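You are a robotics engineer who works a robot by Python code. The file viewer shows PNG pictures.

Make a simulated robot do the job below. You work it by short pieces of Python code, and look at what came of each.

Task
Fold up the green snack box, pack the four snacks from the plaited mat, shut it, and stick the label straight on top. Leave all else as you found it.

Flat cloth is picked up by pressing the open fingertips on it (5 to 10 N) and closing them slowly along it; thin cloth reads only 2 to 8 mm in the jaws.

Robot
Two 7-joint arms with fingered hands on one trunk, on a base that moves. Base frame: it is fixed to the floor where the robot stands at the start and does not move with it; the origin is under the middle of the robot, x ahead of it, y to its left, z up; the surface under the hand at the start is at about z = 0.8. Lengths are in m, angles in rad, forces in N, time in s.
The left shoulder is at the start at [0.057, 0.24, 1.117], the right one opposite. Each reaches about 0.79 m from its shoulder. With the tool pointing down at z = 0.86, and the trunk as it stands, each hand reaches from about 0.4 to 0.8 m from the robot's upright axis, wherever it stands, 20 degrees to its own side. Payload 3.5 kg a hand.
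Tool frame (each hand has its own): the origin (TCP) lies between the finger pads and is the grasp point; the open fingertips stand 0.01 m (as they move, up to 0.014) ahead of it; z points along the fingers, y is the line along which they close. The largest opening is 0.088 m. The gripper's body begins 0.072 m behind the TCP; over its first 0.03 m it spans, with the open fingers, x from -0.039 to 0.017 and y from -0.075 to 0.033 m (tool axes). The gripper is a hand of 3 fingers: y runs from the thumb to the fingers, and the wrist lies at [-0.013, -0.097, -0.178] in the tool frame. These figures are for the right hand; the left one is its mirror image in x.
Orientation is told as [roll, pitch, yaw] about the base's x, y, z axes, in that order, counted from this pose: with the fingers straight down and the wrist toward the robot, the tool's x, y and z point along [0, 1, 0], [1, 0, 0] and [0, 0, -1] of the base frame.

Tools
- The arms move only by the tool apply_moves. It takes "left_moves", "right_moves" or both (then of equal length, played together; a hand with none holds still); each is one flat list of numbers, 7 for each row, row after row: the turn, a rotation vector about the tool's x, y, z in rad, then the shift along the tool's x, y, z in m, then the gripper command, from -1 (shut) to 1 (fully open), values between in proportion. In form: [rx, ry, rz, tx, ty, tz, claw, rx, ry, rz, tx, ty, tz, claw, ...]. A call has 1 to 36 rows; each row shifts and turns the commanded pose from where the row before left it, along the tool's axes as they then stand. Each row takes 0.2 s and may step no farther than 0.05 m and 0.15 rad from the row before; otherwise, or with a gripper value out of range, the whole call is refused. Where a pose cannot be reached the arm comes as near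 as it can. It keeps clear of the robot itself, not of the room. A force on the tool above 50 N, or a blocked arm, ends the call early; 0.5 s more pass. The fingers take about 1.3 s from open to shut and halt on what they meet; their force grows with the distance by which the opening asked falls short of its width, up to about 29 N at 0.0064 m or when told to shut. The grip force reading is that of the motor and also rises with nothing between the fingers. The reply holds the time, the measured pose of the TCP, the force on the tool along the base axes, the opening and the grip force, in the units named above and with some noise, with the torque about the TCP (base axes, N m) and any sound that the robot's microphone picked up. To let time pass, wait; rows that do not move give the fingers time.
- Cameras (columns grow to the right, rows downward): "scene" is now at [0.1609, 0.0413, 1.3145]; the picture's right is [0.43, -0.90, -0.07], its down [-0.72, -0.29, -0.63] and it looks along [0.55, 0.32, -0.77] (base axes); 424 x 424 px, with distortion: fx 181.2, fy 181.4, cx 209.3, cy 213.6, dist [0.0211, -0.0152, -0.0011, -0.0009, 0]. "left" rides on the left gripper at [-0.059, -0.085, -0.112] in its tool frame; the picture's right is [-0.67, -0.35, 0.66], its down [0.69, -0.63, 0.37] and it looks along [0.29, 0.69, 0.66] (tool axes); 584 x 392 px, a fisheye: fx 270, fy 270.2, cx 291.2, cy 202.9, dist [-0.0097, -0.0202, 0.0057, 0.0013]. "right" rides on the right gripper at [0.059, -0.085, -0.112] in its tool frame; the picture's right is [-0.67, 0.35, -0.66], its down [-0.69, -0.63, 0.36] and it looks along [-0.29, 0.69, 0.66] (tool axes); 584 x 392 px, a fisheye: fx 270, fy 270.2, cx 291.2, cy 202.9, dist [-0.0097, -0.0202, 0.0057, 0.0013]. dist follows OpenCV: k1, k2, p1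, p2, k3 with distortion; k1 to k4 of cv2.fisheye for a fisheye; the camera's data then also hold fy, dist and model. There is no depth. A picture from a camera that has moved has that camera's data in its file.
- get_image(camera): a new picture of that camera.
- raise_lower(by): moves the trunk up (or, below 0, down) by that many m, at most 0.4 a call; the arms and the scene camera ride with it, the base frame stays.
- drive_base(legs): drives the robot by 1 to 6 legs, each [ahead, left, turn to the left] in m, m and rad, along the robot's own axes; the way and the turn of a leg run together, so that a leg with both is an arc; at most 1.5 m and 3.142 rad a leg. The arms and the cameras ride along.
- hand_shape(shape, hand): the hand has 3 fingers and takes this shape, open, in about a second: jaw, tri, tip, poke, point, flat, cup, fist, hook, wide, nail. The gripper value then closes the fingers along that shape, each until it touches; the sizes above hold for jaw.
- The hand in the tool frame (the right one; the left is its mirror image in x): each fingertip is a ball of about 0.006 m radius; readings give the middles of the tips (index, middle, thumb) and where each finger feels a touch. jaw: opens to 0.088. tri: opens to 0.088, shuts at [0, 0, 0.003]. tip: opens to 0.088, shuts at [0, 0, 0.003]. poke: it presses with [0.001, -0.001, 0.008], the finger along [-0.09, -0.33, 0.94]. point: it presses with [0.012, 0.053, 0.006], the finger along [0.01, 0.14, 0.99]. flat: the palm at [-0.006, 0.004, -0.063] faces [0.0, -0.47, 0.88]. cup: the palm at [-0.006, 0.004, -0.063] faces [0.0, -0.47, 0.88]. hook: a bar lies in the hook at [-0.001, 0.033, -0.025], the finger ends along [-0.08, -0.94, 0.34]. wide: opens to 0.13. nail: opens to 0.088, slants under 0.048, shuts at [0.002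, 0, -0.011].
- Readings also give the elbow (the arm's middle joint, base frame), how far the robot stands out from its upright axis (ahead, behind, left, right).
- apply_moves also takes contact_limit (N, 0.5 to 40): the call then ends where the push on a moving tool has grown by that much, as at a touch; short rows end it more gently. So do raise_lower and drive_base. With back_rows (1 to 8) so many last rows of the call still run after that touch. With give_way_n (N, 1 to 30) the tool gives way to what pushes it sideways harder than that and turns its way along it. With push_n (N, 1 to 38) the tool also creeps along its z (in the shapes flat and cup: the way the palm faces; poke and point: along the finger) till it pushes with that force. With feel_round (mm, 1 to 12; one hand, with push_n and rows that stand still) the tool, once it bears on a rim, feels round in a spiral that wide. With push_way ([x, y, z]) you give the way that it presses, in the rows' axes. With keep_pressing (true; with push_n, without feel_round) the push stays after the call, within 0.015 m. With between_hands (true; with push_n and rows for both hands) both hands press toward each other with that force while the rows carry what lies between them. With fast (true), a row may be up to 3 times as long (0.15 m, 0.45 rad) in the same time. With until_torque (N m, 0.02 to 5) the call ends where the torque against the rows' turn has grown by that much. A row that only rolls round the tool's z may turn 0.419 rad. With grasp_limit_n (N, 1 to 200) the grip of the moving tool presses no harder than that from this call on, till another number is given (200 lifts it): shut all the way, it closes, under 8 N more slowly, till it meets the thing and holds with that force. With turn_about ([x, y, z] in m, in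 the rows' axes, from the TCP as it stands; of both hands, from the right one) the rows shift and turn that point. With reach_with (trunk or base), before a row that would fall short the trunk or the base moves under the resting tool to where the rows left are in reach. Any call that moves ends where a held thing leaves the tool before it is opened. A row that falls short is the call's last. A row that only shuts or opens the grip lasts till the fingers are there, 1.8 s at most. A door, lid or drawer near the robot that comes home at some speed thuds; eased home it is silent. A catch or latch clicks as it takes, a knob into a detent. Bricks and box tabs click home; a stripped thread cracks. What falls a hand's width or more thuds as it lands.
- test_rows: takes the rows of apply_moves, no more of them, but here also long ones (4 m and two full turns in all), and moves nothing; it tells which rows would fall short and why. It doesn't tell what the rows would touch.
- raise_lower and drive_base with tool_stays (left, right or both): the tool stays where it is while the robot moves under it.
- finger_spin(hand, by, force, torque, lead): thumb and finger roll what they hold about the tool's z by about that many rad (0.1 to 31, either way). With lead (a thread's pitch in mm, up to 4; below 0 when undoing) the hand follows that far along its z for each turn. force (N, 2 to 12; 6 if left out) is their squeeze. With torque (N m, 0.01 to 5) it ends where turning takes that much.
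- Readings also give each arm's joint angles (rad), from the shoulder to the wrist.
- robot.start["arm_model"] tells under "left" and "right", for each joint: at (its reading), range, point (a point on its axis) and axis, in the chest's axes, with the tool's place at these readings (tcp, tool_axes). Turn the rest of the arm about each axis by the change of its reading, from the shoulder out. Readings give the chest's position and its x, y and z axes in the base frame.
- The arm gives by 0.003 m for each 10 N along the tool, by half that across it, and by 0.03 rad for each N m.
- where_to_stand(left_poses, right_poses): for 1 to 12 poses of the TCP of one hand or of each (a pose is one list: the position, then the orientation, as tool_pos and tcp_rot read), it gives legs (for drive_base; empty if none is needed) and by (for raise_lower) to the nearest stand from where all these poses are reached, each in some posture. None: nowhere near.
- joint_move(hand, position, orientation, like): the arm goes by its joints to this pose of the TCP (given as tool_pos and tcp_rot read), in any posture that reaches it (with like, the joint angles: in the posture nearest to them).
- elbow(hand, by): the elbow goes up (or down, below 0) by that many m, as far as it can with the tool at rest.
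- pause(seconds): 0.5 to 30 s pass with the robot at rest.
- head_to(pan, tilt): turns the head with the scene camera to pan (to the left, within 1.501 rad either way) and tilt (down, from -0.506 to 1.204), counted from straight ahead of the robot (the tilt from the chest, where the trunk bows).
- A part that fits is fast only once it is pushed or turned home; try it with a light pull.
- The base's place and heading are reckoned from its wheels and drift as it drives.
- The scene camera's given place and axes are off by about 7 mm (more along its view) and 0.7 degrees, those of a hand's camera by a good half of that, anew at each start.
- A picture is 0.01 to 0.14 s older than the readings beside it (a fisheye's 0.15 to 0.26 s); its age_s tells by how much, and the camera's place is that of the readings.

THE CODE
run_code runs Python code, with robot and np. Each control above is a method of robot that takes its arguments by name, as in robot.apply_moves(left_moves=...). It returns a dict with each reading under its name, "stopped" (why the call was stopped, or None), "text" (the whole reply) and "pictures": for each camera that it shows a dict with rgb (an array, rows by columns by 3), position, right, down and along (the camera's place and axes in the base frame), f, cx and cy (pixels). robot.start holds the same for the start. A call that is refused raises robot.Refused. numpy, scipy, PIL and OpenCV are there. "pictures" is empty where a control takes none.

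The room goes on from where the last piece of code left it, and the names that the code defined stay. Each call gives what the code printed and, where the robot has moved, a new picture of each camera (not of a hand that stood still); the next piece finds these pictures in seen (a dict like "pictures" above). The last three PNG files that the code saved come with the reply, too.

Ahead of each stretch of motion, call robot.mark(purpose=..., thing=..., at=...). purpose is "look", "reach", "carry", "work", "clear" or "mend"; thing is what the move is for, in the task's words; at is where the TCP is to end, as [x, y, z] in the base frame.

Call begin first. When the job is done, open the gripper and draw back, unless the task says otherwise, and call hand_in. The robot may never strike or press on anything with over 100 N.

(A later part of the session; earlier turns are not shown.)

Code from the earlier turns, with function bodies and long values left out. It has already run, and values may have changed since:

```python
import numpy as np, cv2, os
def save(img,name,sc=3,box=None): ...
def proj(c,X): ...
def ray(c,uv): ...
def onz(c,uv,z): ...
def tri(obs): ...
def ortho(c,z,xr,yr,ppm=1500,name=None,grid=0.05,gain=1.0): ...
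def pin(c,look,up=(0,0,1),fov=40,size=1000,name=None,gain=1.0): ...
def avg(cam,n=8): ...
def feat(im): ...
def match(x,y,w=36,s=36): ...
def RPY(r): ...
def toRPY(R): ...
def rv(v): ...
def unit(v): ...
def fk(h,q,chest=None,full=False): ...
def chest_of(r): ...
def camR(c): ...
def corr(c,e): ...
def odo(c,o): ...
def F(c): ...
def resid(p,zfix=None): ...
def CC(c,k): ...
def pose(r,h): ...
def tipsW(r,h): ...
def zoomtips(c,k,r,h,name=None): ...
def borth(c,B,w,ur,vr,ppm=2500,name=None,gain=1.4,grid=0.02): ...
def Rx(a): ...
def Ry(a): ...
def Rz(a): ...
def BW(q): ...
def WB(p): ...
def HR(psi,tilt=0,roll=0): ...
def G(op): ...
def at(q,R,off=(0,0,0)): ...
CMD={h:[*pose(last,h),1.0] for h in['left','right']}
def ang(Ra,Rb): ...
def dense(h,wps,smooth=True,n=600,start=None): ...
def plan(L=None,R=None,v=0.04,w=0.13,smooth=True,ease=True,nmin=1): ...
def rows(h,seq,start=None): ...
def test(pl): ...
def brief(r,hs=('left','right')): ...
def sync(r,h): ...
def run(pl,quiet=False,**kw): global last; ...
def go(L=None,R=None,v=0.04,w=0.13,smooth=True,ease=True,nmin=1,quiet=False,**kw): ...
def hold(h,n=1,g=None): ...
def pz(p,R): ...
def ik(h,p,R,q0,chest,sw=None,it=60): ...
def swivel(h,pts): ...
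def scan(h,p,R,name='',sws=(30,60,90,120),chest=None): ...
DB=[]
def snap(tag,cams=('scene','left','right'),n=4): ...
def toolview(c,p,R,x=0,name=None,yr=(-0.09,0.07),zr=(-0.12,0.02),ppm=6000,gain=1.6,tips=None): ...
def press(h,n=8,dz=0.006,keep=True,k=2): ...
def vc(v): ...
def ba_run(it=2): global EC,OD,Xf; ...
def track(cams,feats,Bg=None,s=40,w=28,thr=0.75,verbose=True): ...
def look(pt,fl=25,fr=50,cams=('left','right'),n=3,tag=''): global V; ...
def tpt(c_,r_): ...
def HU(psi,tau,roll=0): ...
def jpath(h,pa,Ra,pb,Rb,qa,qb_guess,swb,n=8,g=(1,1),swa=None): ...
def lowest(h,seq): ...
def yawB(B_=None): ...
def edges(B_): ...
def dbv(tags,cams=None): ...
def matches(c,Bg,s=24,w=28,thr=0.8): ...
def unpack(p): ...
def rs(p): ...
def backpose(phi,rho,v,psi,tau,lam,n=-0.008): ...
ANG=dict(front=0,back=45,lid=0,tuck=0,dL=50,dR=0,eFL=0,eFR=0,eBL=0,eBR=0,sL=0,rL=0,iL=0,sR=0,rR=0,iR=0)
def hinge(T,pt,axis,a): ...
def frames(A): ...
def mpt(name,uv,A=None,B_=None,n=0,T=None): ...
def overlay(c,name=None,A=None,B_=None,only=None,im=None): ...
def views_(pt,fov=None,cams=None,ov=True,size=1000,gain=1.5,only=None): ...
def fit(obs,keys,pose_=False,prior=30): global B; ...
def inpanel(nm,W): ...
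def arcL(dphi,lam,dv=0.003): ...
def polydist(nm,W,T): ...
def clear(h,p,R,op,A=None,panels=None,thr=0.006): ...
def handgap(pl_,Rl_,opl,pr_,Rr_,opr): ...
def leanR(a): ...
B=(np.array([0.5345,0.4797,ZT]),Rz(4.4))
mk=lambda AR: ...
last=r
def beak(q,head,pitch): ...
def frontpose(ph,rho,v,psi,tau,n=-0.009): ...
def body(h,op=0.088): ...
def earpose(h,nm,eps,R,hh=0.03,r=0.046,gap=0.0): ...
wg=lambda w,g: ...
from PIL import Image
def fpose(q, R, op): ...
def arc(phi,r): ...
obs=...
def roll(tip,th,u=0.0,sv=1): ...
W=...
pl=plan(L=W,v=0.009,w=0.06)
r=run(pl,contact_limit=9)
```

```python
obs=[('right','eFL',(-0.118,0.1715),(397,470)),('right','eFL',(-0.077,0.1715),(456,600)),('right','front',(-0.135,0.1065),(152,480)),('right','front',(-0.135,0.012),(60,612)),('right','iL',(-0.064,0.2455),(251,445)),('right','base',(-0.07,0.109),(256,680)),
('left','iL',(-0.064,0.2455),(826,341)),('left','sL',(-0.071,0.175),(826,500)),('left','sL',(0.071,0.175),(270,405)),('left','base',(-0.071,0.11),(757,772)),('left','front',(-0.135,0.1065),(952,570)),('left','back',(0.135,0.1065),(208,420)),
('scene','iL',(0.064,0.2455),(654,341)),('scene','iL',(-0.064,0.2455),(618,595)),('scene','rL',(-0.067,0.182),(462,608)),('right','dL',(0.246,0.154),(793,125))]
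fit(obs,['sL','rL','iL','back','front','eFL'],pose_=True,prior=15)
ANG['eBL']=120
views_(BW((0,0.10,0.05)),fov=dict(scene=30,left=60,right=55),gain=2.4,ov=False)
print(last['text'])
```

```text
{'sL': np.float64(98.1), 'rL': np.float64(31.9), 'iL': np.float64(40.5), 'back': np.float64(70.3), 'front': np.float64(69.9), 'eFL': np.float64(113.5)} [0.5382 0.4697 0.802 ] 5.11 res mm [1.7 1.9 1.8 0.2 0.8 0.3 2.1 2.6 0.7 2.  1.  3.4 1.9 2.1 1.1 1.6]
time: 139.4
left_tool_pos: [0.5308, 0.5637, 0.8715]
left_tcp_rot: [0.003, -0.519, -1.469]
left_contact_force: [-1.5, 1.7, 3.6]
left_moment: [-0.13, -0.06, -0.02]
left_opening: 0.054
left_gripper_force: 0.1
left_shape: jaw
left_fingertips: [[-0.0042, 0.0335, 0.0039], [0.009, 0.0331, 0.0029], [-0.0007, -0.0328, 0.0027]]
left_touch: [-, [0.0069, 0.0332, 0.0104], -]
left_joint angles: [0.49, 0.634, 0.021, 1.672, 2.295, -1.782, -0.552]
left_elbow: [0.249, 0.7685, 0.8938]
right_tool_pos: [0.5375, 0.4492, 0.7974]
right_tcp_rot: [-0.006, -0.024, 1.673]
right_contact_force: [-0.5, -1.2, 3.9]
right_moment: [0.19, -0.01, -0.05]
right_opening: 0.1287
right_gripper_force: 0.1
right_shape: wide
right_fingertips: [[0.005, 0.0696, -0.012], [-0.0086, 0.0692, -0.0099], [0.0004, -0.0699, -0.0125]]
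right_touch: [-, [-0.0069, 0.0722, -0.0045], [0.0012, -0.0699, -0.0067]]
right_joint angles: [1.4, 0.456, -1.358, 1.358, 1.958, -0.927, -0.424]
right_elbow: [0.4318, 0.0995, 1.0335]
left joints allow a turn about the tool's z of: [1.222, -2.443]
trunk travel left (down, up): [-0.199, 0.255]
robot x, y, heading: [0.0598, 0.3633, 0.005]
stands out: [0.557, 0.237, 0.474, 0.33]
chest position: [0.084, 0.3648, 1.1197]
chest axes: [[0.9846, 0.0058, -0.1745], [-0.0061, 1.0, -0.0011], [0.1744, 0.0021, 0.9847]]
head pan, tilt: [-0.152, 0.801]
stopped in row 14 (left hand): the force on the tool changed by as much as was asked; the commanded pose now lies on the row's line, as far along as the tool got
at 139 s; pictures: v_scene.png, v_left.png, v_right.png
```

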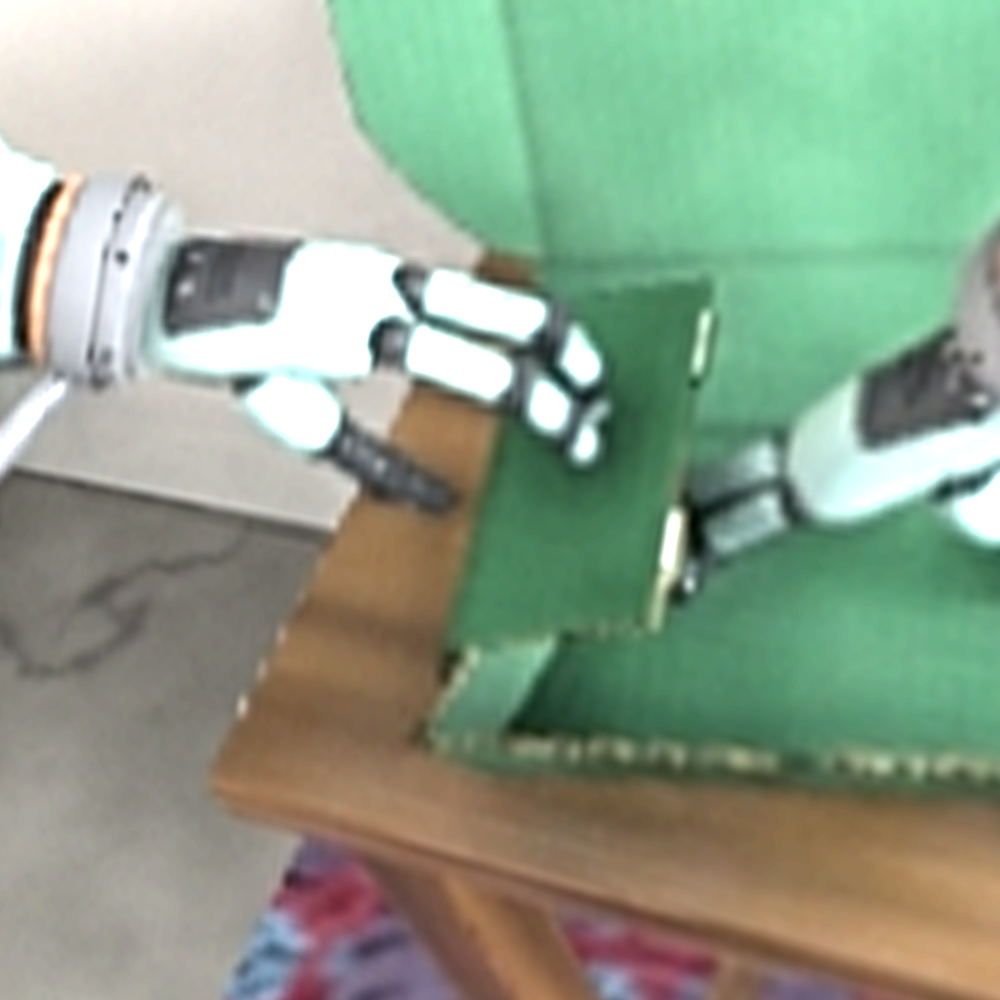

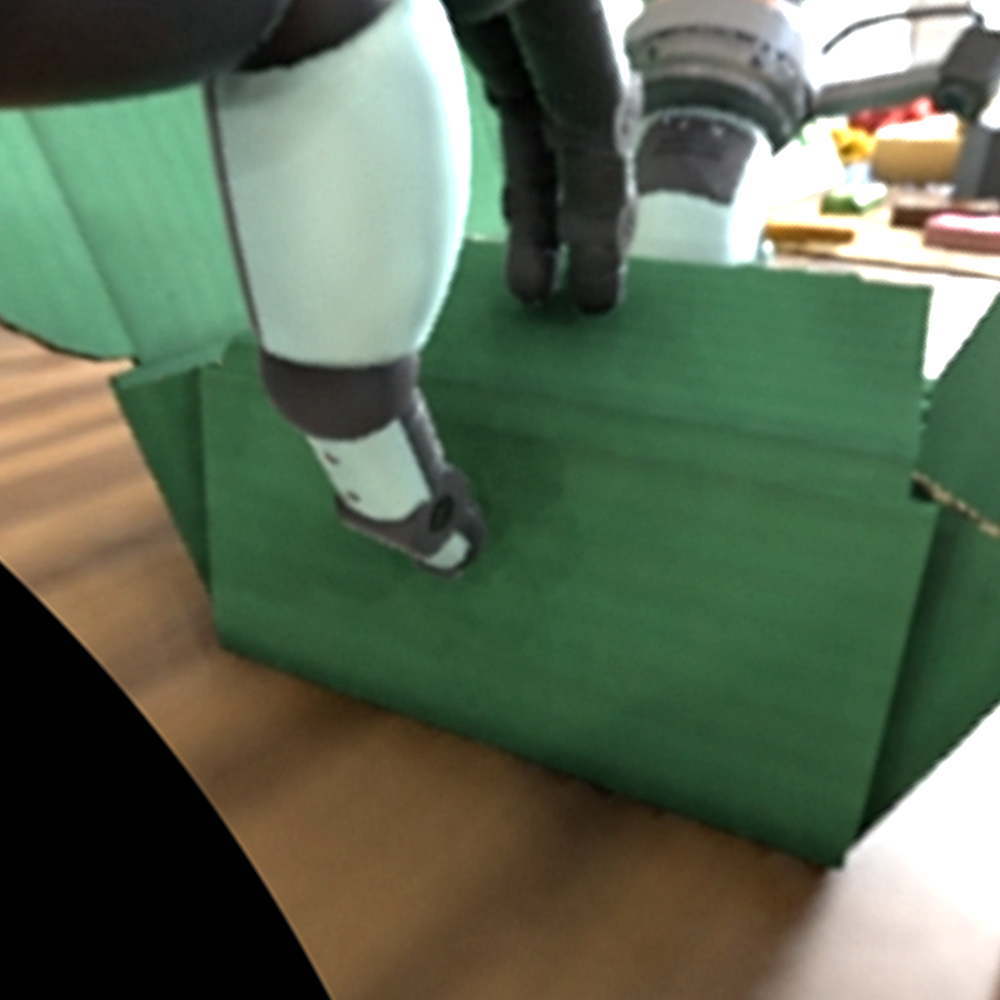

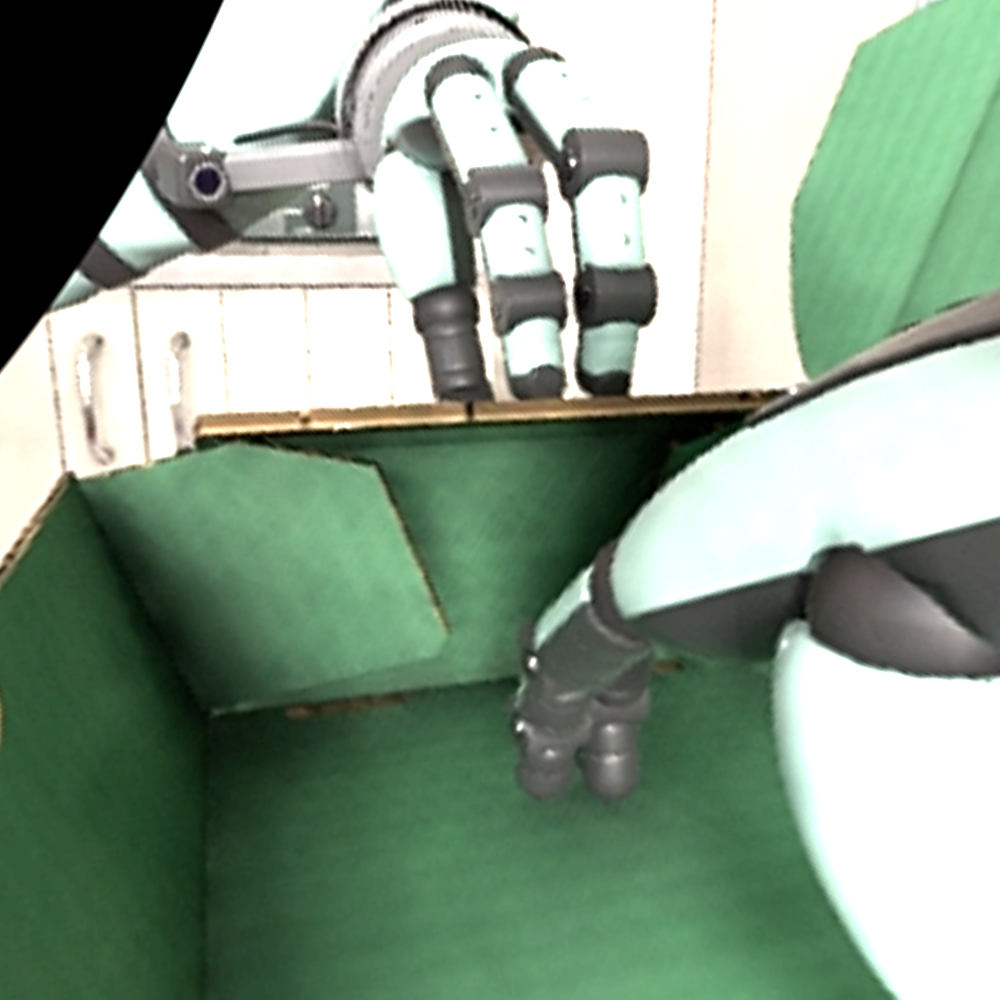

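```python
W=[roll((0.070,0.083),(0.121,0.049)),roll((0.075,0.080),(0.120,0.047))]
pl=plan(L=W,v=0.004,w=0.04)
robot.mark(purpose='work',thing='green snack box: left side wall',at=pl['left'][-1][0].tolist())
r=run(pl);print(r['right_contact_force'])
V=snap('sL90b')
ANG.update(sL=90,rL=35,iL=50,eFL=95,eBL=95)
views_(BW((0,0.10,0.05)),fov=dict(scene=40,left=75,right=65),gain=2.0,cams=['left','right'])
CH=chest_of(last)
GW=lambda op: float(np.clip(op/0.13*2-1,-1,1))
def fposeW(q,R,op,th=False):
    z=np.interp(op,[0,0.088,0.13],[0.003,0.002,-0.011]);y=(op/2+0.006)*(-1 if th else 1)
    return (at(q,R,(0,y,z)),R,GW(op))
for psi,t in((30,25),(45,25),(45,40),(60,30)):
    scan('right',*fposeW((0.185,-0.02,0.225),HR(psi,t),0.06)[:2],'hook %d %d'%(psi,t),sws=(40,60,80,100))
    scan('right',*fposeW((-0.085,-0.0,0.055),HR(psi,t-15),0.03,True)[:2],'front %d %d'%(psi,t-15),sws=(40,60,80,100))
print(np.degrees(swivel('right',fk('right',np.array(last['right_joint angles']),CH,True)[2])))
```

```text
t 140.9 stopped: None {}
  left tcpB [0.0006 0.1003 0.0649] err [ 0.4  1.3 -0.6] 0.014 F [1.1 2.8 5. ] open 0.0447 0.1 elbow [0.2461, 0.7629, 0.8859]
    tipsB [[-0.0044, 0.0758, 0.079], [0.0106, 0.0754, 0.0793], [0.0008, 0.123, 0.0462]] q [0.468, 0.607, 0.052, 1.606, 2.391, -1.803, -0.63]
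   > left_touch: [-, [0.0099, 0.028, 0.0097], -]
   > right_touch: [-, [-0.0077, 0.074, -0.0062], [0.0035, -0.0708, -0.0076]]
   > left joints allow a turn about the tool's z of: [0.873, -2.618]
[0.4, -1.1, 1.5]
hook 30 25
  sw 40 e0.000 [ 1.25  0.23 -0.52  1.44  0.84 -1.31  0.74] elb [0.42 0.14 1.  ] wr [0.57 0.34 1.13] OK
  sw 60 e0.000 [ 1.38  0.41 -0.8   1.45  0.93 -1.16  0.92] elb [0.43 0.11 1.04] wr [0.57 0.34 1.13] OK
  sw 80 e0.000 [ 1.56  0.55 -1.1   1.46  0.98 -0.98  1.11] elb [0.44 0.09 1.1 ] wr [0.57 0.34 1.13] OK
  sw 100 e0.000 [ 1.78  0.62 -1.43  1.46  0.98 -0.78  1.31] elb [0.44 0.09 1.16] wr [0.57 0.34 1.13] OK
front 30 10
  sw 40 e0.000 [ 0.89  0.17 -0.95  1.99  0.76 -1.84  1.35] elb [0.34 0.13 0.9 ] wr [0.37 0.39 1.02] OK
  sw 60 e0.000 [ 1.13  0.32 -1.14  2.    0.85 -1.74  1.6 ] elb [0.39 0.11 0.96] wr [0.37 0.39 1.02] OK
  sw 80 e0.000 [ 1.39  0.41 -1.37  2.    0.91 -1.59  1.83] elb [0.43 0.11 1.03] wr [0.37 0.39 1.02] OK
  sw 100 e0.000 [ 1.67  0.44 -1.62  2.01  0.92 -1.41  2.04] elb [0.45 0.13 1.11] wr [0.37 0.39 1.02] OK
hook 45 25
  sw 40 e0.000 [ 1.27  0.29 -0.48  1.33  1.18 -1.18  0.3 ] elb [0.42 0.13 1.01] wr [0.61 0.31 1.13] OK
  sw 60 e0.000 [ 1.39  0.46 -0.77  1.33  1.28 -0.97  0.4 ] elb [0.44 0.09 1.05] wr [0.61 0.31 1.13] OK
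  sw 80 e0.000 [ 1.55  0.59 -1.09  1.34  1.36 -0.73  0.49] elb [0.44 0.07 1.1 ] wr [0.61 0.31 1.13] OK
  sw 100 e0.000 [ 1.76  0.65 -1.44  1.34  1.43 -0.48  0.57] elb [0.44 0.07 1.16] wr [0.61 0.31 1.13] OK
front 45 10
  sw 40 e0.000 [ 0.88  0.22 -0.89  1.98  0.87 -1.64  1.  ] elb [0.34 0.12 0.9 ] wr [0.4  0.37 1.02] OK
  sw 60 e0.000 [ 1.1   0.38 -1.1   1.99  0.9  -1.48  1.22] elb [0.39 0.09 0.96] wr [0.4  0.37 1.02] OK
  sw 80 e0.000 [ 1.37  0.48 -1.34  2.    0.89 -1.3   1.45] elb [0.43 0.09 1.03] wr [0.4  0.37 1.02] OK
  sw 100 e0.000 [ 1.65  0.51 -1.61  2.    0.83 -1.11  1.69] elb [0.45 0.1  1.11] wr [0.4  0.37 1.02] OK
hook 45 40
  sw 40 e0.000 [ 1.13  0.31 -0.51  1.42  1.04 -0.79  0.17] elb [0.4  0.11 0.97] wr [0.59 0.29 1.08] OK
  sw 60 e0.000 [ 1.26  0.49 -0.8   1.42  1.02 -0.59  0.39] elb [0.42 0.07 1.02] wr [0.59 0.29 1.08] OK
  sw 80 e0.000 [ 1.44  0.62 -1.11  1.43  0.85 -0.38  0.74] elb [0.43 0.05 1.07] wr [0.59 0.29 1.08] OK
  sw 100 e0.000 [ 1.66  0.69 -1.47  1.43  0.28 -0.24  1.52] elb [0.44 0.06 1.13] wr [0.59 0.29 1.08] OK
front 45 25
  sw 40 e0.000 [ 0.75  0.31 -0.94  2.09  0.53 -1.3   0.93] elb [0.32 0.08 0.88] wr [0.37 0.34 0.99] OK
  sw 60 e0.000 [ 1.    0.46 -1.16  2.1   0.49 -1.23  1.26] elb [0.37 0.06 0.94] wr [0.37 0.34 0.99] OK
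  sw 80 e0.000 [ 1.28  0.55 -1.42  2.1   0.43 -1.18  1.61] elb [0.42 0.06 1.01] wr [0.37 0.34 0.99] OK
  sw 100 e0.000 [ 1.58  0.55 -1.7   2.1   0.36 -1.15  1.98] elb [0.44 0.08 1.09] wr [0.37 0.34 0.99] OK
hook 60 30
  sw 40 e0.000 [ 1.3   0.31 -0.45  1.13  1.6  -1.09 -0.23] elb [0.43 0.12 1.02] wr [0.65 0.27 1.12] OK
  sw 60 e0.000 [ 1.4   0.46 -0.76  1.13  1.81 -0.86 -0.27] elb [0.44 0.09 1.06] wr [0.65 0.27 1.12] OK
  sw 80 e0.000 [ 1.54  0.58 -1.09  1.14  2.08 -0.63 -0.39] elb [0.44 0.08 1.1 ] wr [0.65 0.27 1.12] OK
  sw 100 e0.000 [ 1.72  0.63 -1.44  1.15  2.53 -0.44 -0.68] elb [0.44 0.08 1.15] wr [0.65 0.27 1.12] OK
front 60 15
  sw 40 e0.000 [ 0.83  0.28 -0.83  1.98  0.98 -1.39  0.6 ] elb [0.34 0.1  0.89] wr [0.41 0.35 1.01] OK
  sw 60 e0.000 [ 1.06  0.45 -1.06  1.99  0.95 -1.17  0.81] elb [0.39 0.07 0.95] wr [0.41 0.35 1.01] OK
  sw 80 e0.000 [ 1.32  0.56 -1.33  1.99  0.86 -0.96  1.06] elb [0.42 0.06 1.03] wr [0.41 0.35 1.01] OK
  sw 100 e0.000 [ 1.6   0.59 -1.62  1.99  0.68 -0.77  1.39] elb [0.44 0.08 1.11] wr [0.41 0.35 1.01] OK
86.4667707820689
at 141 s; pictures: scene, left, v_left.png, v_right.png
```

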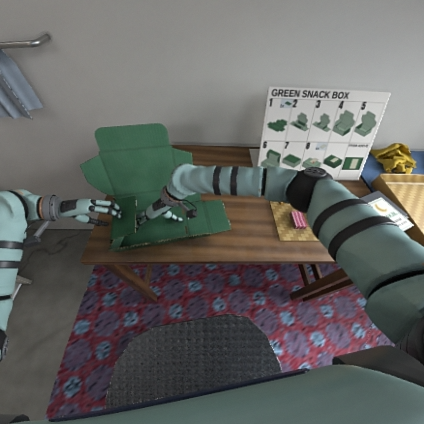

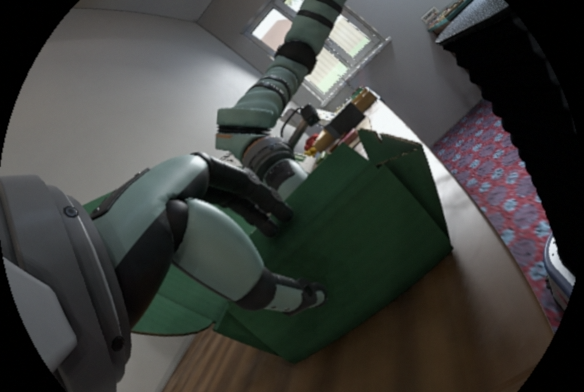

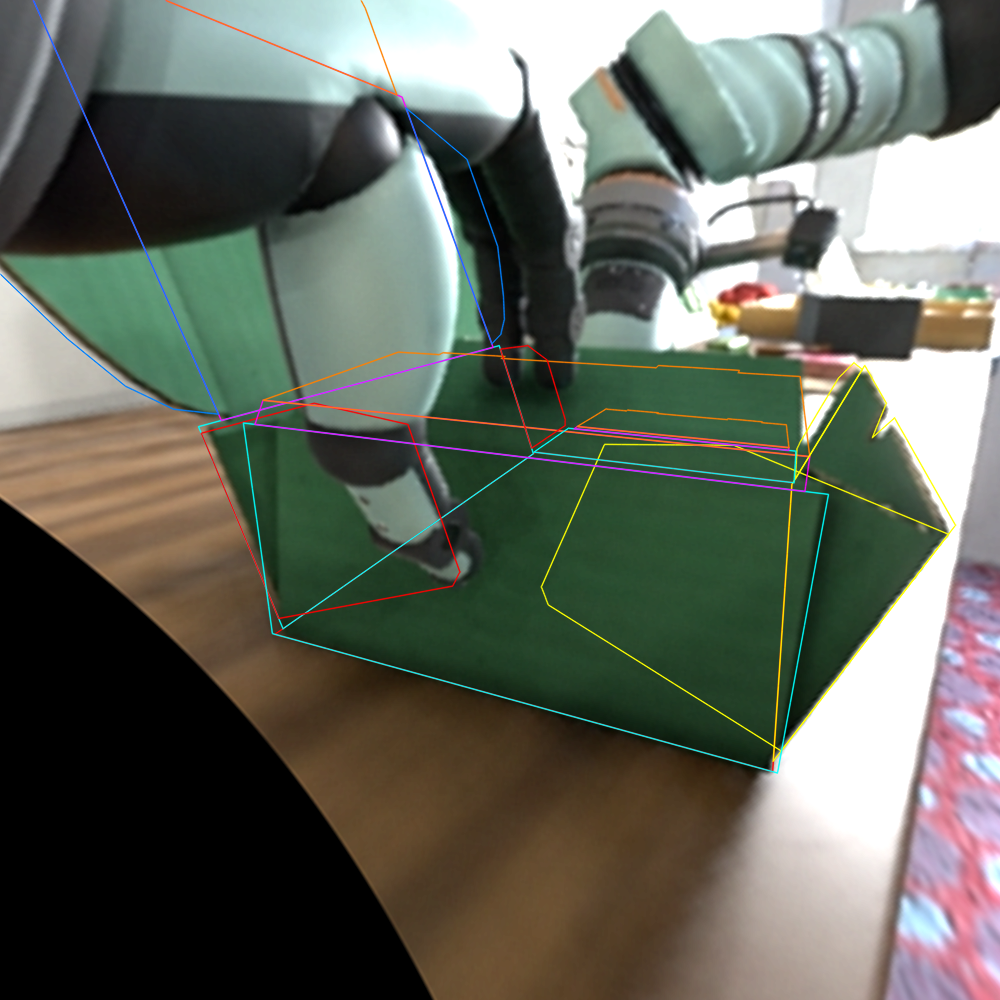

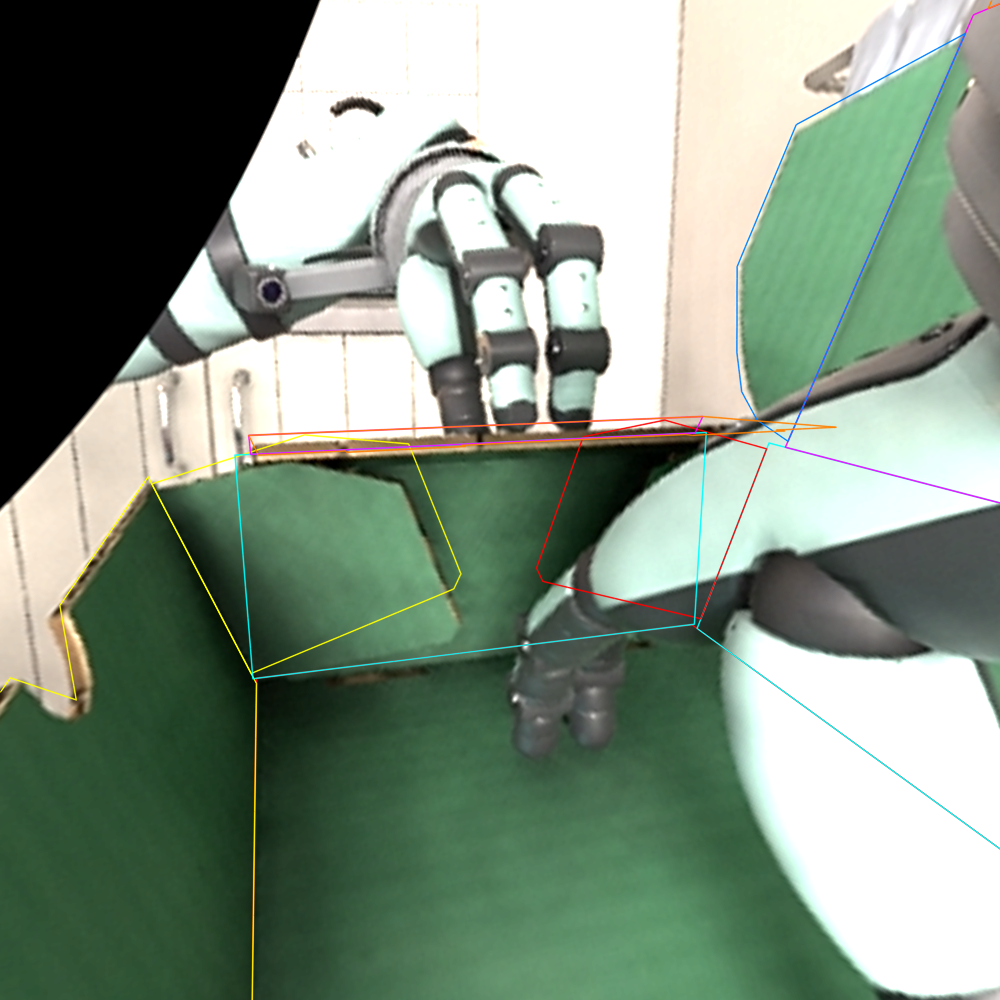

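```python
Vp={k:CC(c,k) for k,c in DB[-2][1].items()}
ims=[]
for VV in (Vp,V):
    a=borth(VV['scene'],B,0.072,(-0.12,0.12),(-0.02,0.16),ppm=2800,gain=2.2,grid=0.02)
    ims.append(a)
Image.fromarray(np.hstack(ims)).save('a.png')
views_(BW((0,0.10,0.05)),fov=dict(left=70,right=55),gain=2.6,cams=['left','right'],ov=False)
r=robot.pause(seconds=0.5);print(r['left_contact_force'],r['left_moment'],r['right_contact_force'])
```

```text
[1.0, 3.1, 4.5] [-0.15, -0.03, 0.05] [1.2, 0.4, 2.0]
at 141 s; pictures: scene, a.png, v_left.png, v_right.png
```

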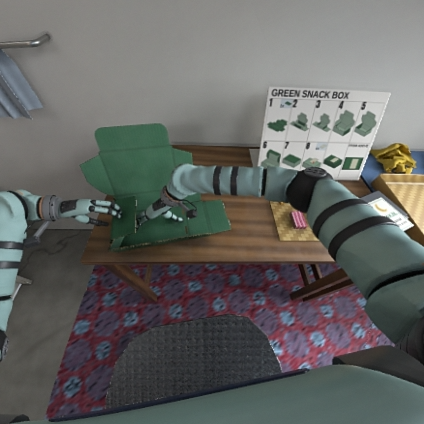

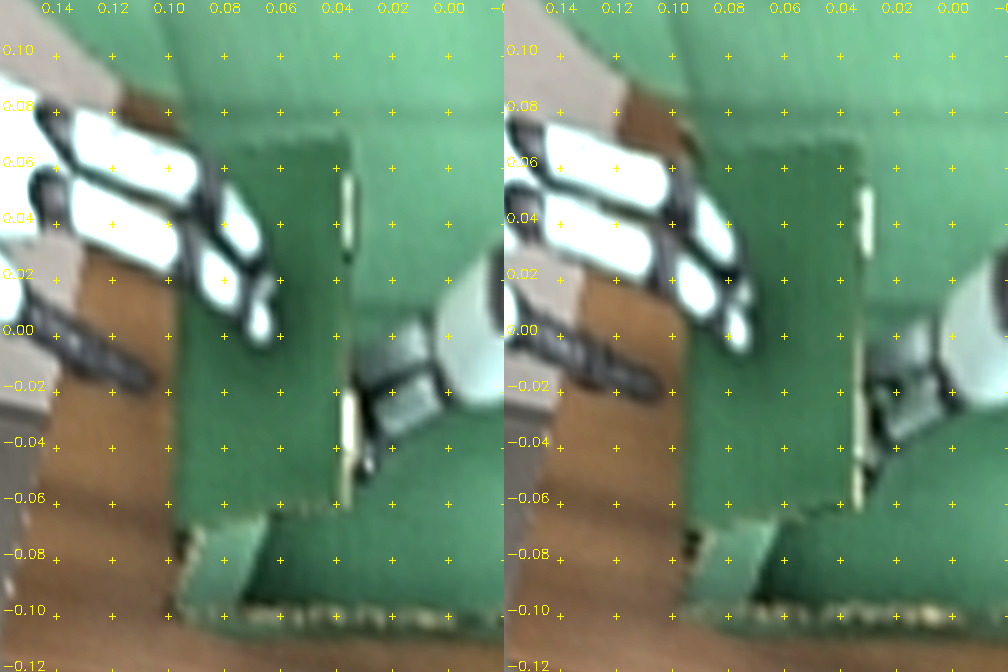

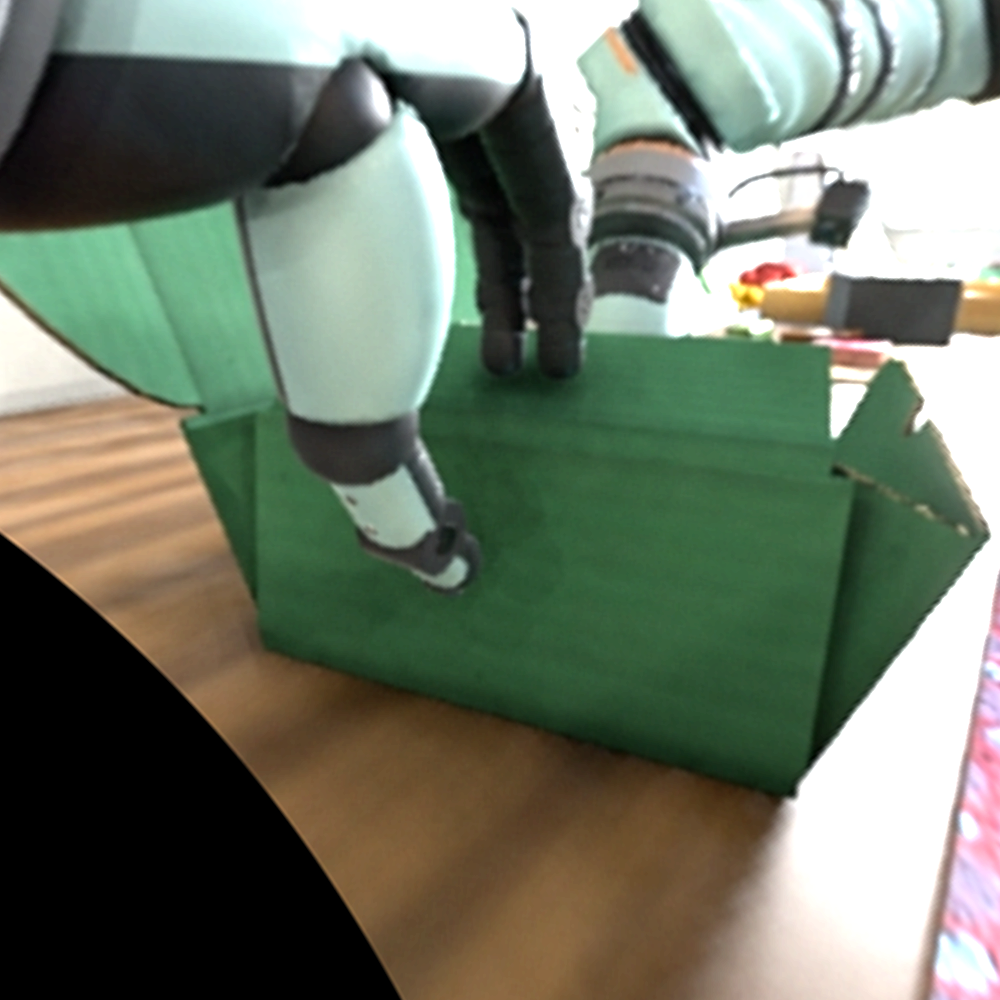

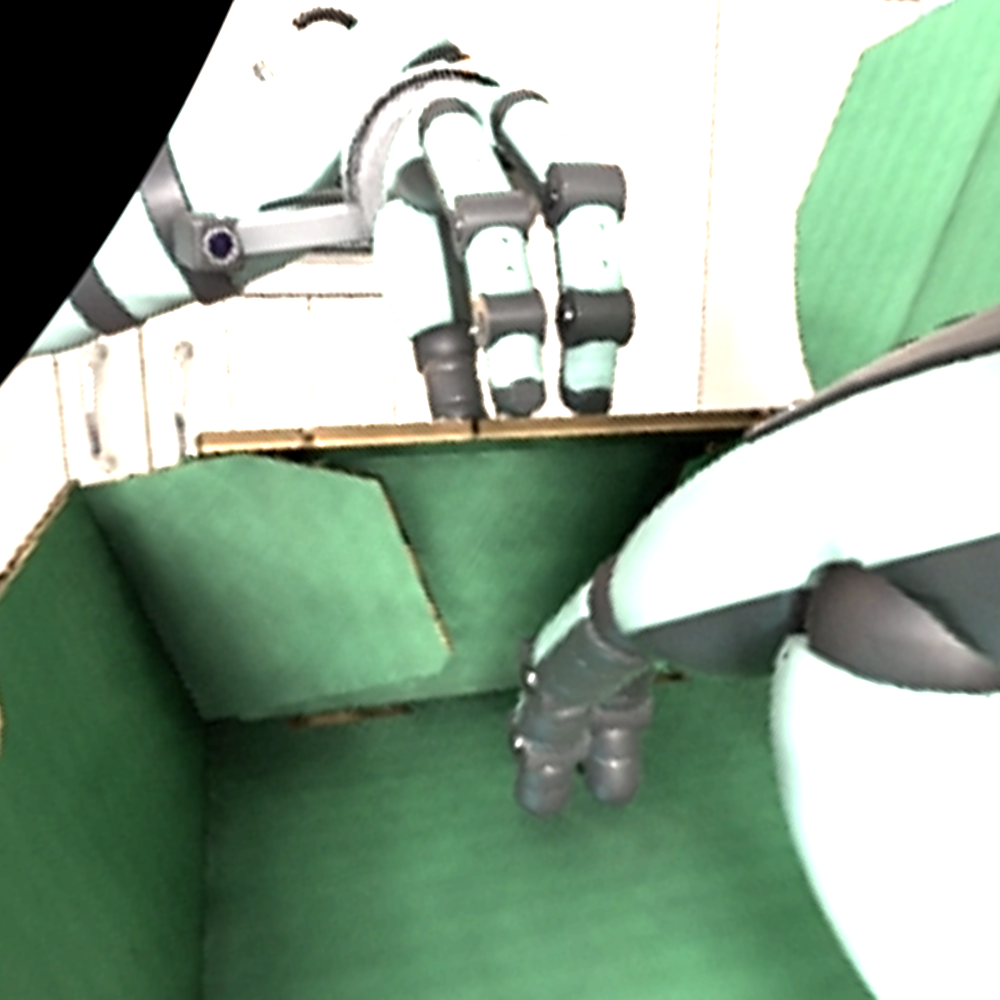

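```python
obs=[('right','eFL',(-0.118,0.1715),(378,480)),('right','eFL',(-0.077,0.1715),(451,651)),('right','front',(-0.135,0.1065),(76,484)),('right','iL',(-0.064,0.2455),(198,447)),('right','base',(-0.07,0.109),(203,723)),
('left','iL',(-0.064,0.2455),(829,347)),('left','sL',(-0.071,0.175),(853,481)),('left','sL',(0.071,0.175),(257,412)),('left','base',(-0.071,0.11),(797,793)),('left','base',(0.071,0.11),(264,645)),('left','front',(-0.135,0.1065),(977,537)),('left','back',(0.135,0.1065),(185,422)),
('right','dL',(0.246,0.154),(865,52))]
fit(obs,['sL','rL','iL','back','front','eFL'],pose_=True,prior=15)
sync(last,'right')
print('tuck top',WB(mpt('tuck',(0.33,0))))
p0,R0_,_=CMD['right']
W=[(p0+B[1]@[0,-0.012,0.012],R0_,1),(p0+B[1]@[0,-0.038,0.028],R0_,0.9),fposeW((0.0,-0.02,0.11),HR(72,2),0.1),fposeW((0.06,-0.015,0.225),HR(42,6),0.08),fposeW((0.13,-0.005,0.272),HR(28,8),0.07),fposeW((0.176,0,0.264),HR(25,8),0.07),fposeW((0.182,0,0.224),HR(25,8),0.07)]
pl=plan(R=W,v=0.03,w=0.12)
for p,R,g in pl['right']: print(np.round(WB(p),3),round(g,2),clear('right',p,R,(g+1)*0.065,None,['iL','front','back','lid','tuck','dR','eFR','eBR'],0.008),handgap(*pose(last,'left'),0.045,p,R,(g+1)*0.065))
r=test(pl)
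```

```text
{'sL': np.float64(99.7), 'rL': np.float64(29.5), 'iL': np.float64(42.6), 'back': np.float64(70.7), 'front': np.float64(71.0), 'eFL': np.float64(120.0)} [0.538  0.4675 0.802 ] 4.77 res mm [1.2 0.8 3.1 0.6 0.1 0.7 1.  1.2 1.3 2.7 4.  2.7 5.3]
tuck top [ 0.1645 -0.      0.2421]
[ 0.    -0.026  0.002] 1.0 [] mid-mPIP 40
[ 0.    -0.052  0.017] 0.93 [] mid-mPIP 54
[-0.003 -0.064  0.041] 0.8 [] mid-mDIP 66
[-0.011 -0.07   0.068] 0.69 [] mDIP-mDIP 73
[-0.017 -0.073  0.097] 0.58 [] mDIP-mDIP 81
[-0.016 -0.072  0.125] 0.49 [] mDIP-idx 88
[-0.009 -0.067  0.153] 0.42 [] mPIP-idx 97
[ 0.001 -0.06   0.179] 0.36 [] mPIP-idx 107
[ 0.014 -0.052  0.204] 0.29 [] mPIP-idx 121
[ 0.029 -0.045  0.226] 0.22 [] mPIP-idx 139
[ 0.048 -0.037  0.246] 0.17 [] mPIP-idx 159
[ 0.071 -0.03   0.262] 0.12 [] mPIP-idx 180
[ 0.099 -0.023  0.268] 0.08 [] mPIP-thumb 183
[ 0.128 -0.019  0.265] 0.08 [] mPIP-thumb 186
[ 0.143 -0.017  0.244] 0.08 ['idx/tuck 7'] mPIP-thumb 178
[ 0.145 -0.017  0.228] 0.08 ['iDIP/tuck 1'] mPIP-thumb 170
[ 0.145 -0.017  0.22 ] 0.08 ['iPIP/tuck 3', 'iDIP/tuck 1'] mPIP-thumb 166
every row is in reach
right fingertips at the last pose, as now bent (base frame): [[0.739, 0.499, 1.044], [0.747, 0.487, 1.043], [0.618, 0.429, 1.026]]
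at 141 s; pictures: scene
```

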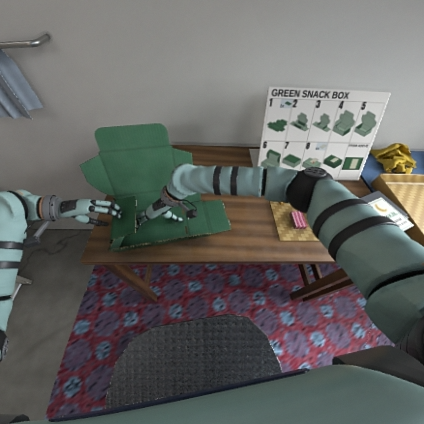

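```python
W[-2]=fposeW((0.180,0,0.265),HR(25,8),0.07);W[-1]=fposeW((0.186,0,0.226),HR(25,8),0.07)
pl=plan(R=W,v=0.03,w=0.12)
robot.mark(purpose='reach',thing='green snack box: back wall',at=pl['right'][-1][0].tolist())
r=run(pl)
pl=plan(R=[fposeW((0.15,0,0.233),HR(25,6),0.07),fposeW((0.115,0,0.238),HR(25,3),0.07),fposeW((0.088,0,0.239),HR(25,0),0.07)],v=0.014)
robot.mark(purpose='work',thing='green snack box: back wall',at=pl['right'][-1][0].tolist())
r=run(pl);print(r['left_contact_force'])
V=snap('bpull')
ANG.update(back=82,lid=8,eBL=105)
views_(BW((0.03,0.08,0.08)),fov=dict(scene=55,left=85,right=80),gain=2.0)
```

```text
t 145.3 stopped: None {}
  right tcpB [ 0.1502 -0.0181  0.2206] err [ 1.3 -0.7 -1.9] 0.005 F [ 0.7 -0.3 -0.4] open 0.0733 11.3 elbow [0.4403, 0.1435, 1.1998]
    tipsB [[0.1845, 0.0022, 0.221], [0.1911, -0.0084, 0.2223], [0.114, -0.0357, 0.2127]] q [1.943, 0.48, -1.461, 1.222, 1.578, -1.052, 1.105]
   > left_touch: [-, [0.0105, 0.0273, 0.0096], -]
   > right joints allow a turn about the tool's z of: [1.222, -1.047]
t 147.8 stopped: None {}
  right tcpB [ 0.0489 -0.0198  0.2399] err [-1.7 -2.6 -1.3] 0.006 F [0.8 0.6 0.7] open 0.0712 0.0 elbow [0.4309, 0.1169, 1.2434]
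    tipsB [[0.0841, 0.0015, 0.2375], [0.0894, -0.011, 0.2368], [0.0119, -0.0374, 0.2375]] q [2.059, 0.604, -1.475, 1.585, 1.742, -1.262, 1.389]
   > left_touch: [-, [0.0096, 0.0253, 0.01], -]
   > right_touch: [[0.0073, 0.0369, 0.0042], -, -]
   > right joints allow a turn about the tool's z of: [1.222, -1.745]
[0.4, 1.3, 7.4]
at 149 s; pictures: scene, right, v_scene.png, v_left.png, v_right.png
```

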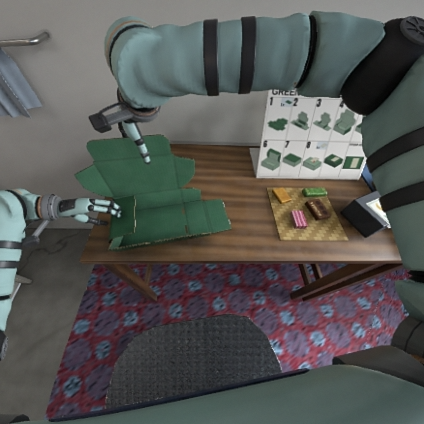

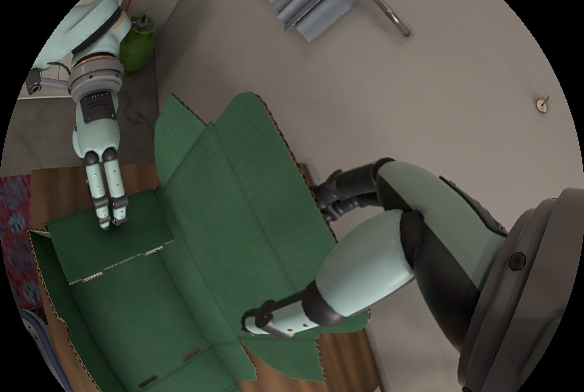

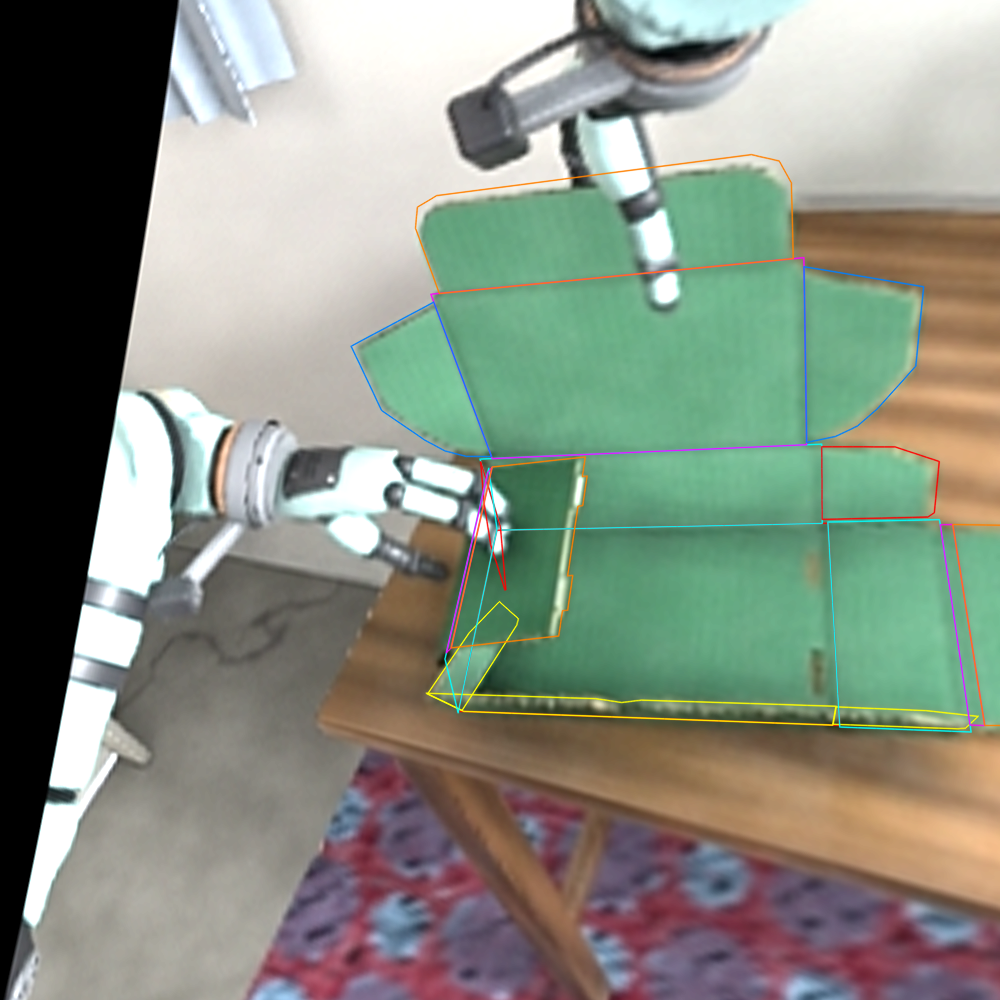

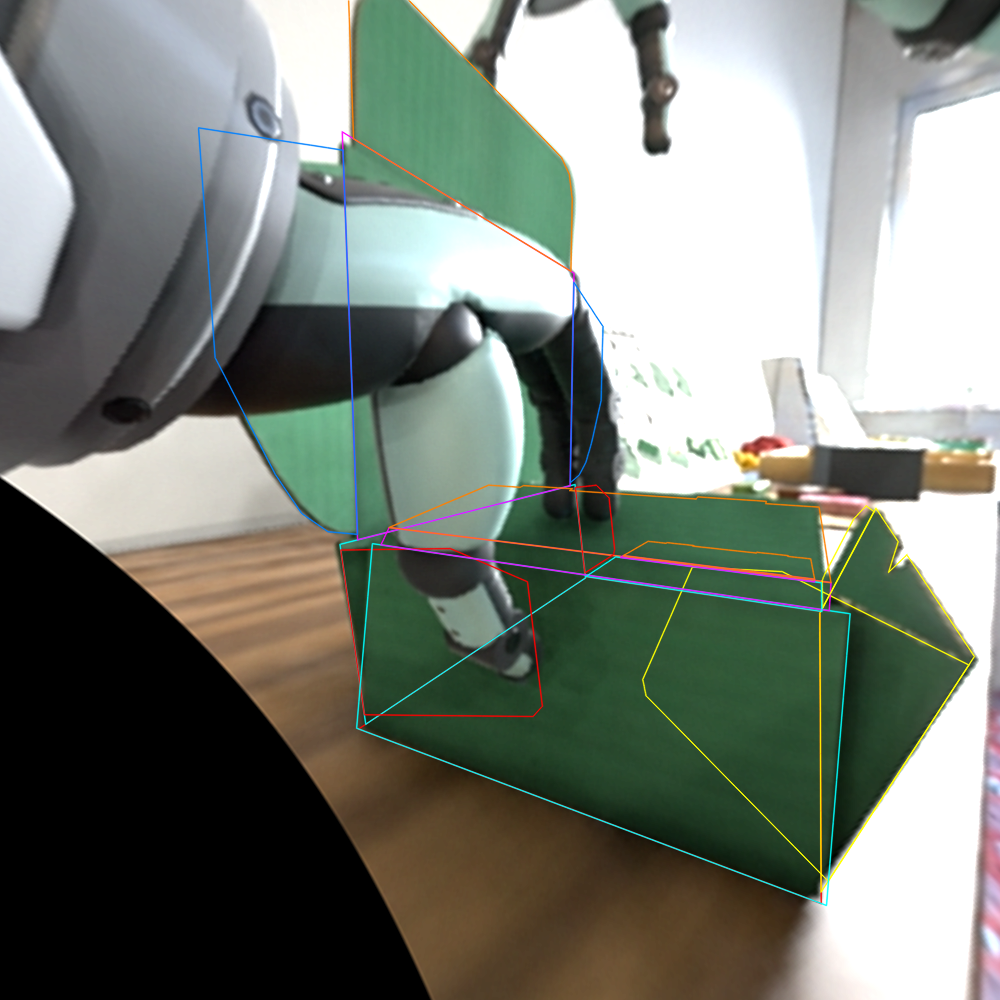

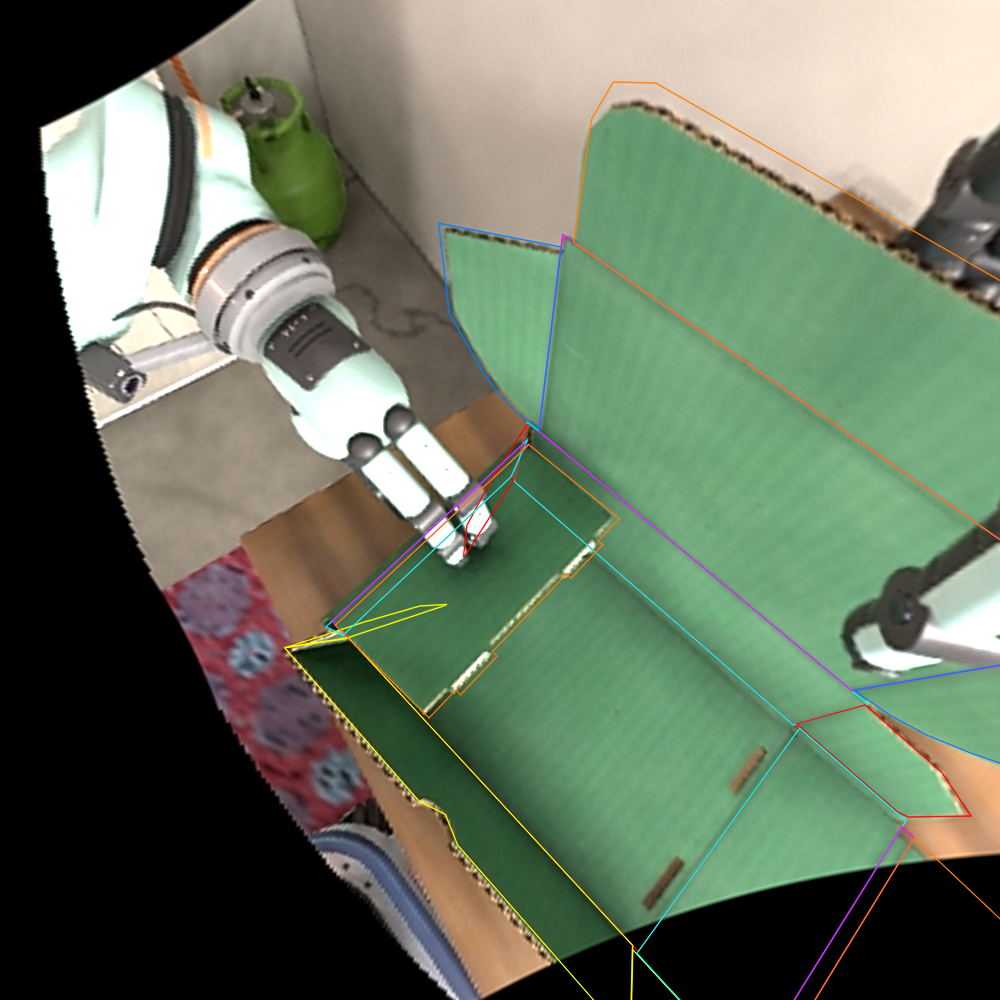

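```python
p,R,g=CMD['left'];pr,Rr,gr=CMD['right']
pl=plan(L=[(p+B[1]@[0,0.003,0.004],R,g),(p+B[1]@[0,0.009,0.0045],R,g)],R=[(pr+B[1]@[-0.006,0,0],Rr,gr),(pr+B[1]@[-0.012,0,0],Rr,gr)],v=0.004)
robot.mark(purpose='work',thing='green snack box: left side wall',at=pl['left'][-1][0].tolist())
r=run(pl)
V=snap('sLback')
ANG.update(back=84,lid=9,tuck=3,eBL=98,eFL=98,sL=91,rL=30,iL=45)
views_(BW((0.0,0.09,0.05)),fov=dict(scene=35,left=70,right=40),gain=2.2)
```

```text
t 150.4 stopped: None {}
  left tcpB [0.0004 0.111  0.0696] err [ 0.6  0.8 -0.4] 0.014 F [-0.9 -0.1  3.2] open 0.0446 0.0 elbow [0.2467, 0.7711, 0.8902]
    tipsB [[-0.0045, 0.0865, 0.0838], [0.01, 0.0845, 0.0826], [0.0006, 0.1337, 0.0509]] q [0.469, 0.634, 0.059, 1.607, 2.419, -1.812, -0.62]
  right tcpB [ 0.0387 -0.0175  0.2416] err [-0.2 -0.2  0.4] 0.005 F [-0.1 -0.5  0.2] open 0.0712 0.0 elbow [0.4245, 0.1147, 1.2463]
    tipsB [[0.0738, 0.0039, 0.2392], [0.0792, -0.0086, 0.2385], [0.0017, -0.0353, 0.2392]] q [2.072, 0.614, -1.478, 1.628, 1.738, -1.269, 1.431]
   > left_touch: [-, [0.0089, 0.0293, 0.0105], -]
   > left joints allow a turn about the tool's z of: [0.873, -2.618]
   > right joints allow a turn about the tool's z of: [1.222, -1.92]
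at 151 s; pictures: scene, right, left, v_scene.png, v_left.png, v_right.png
```

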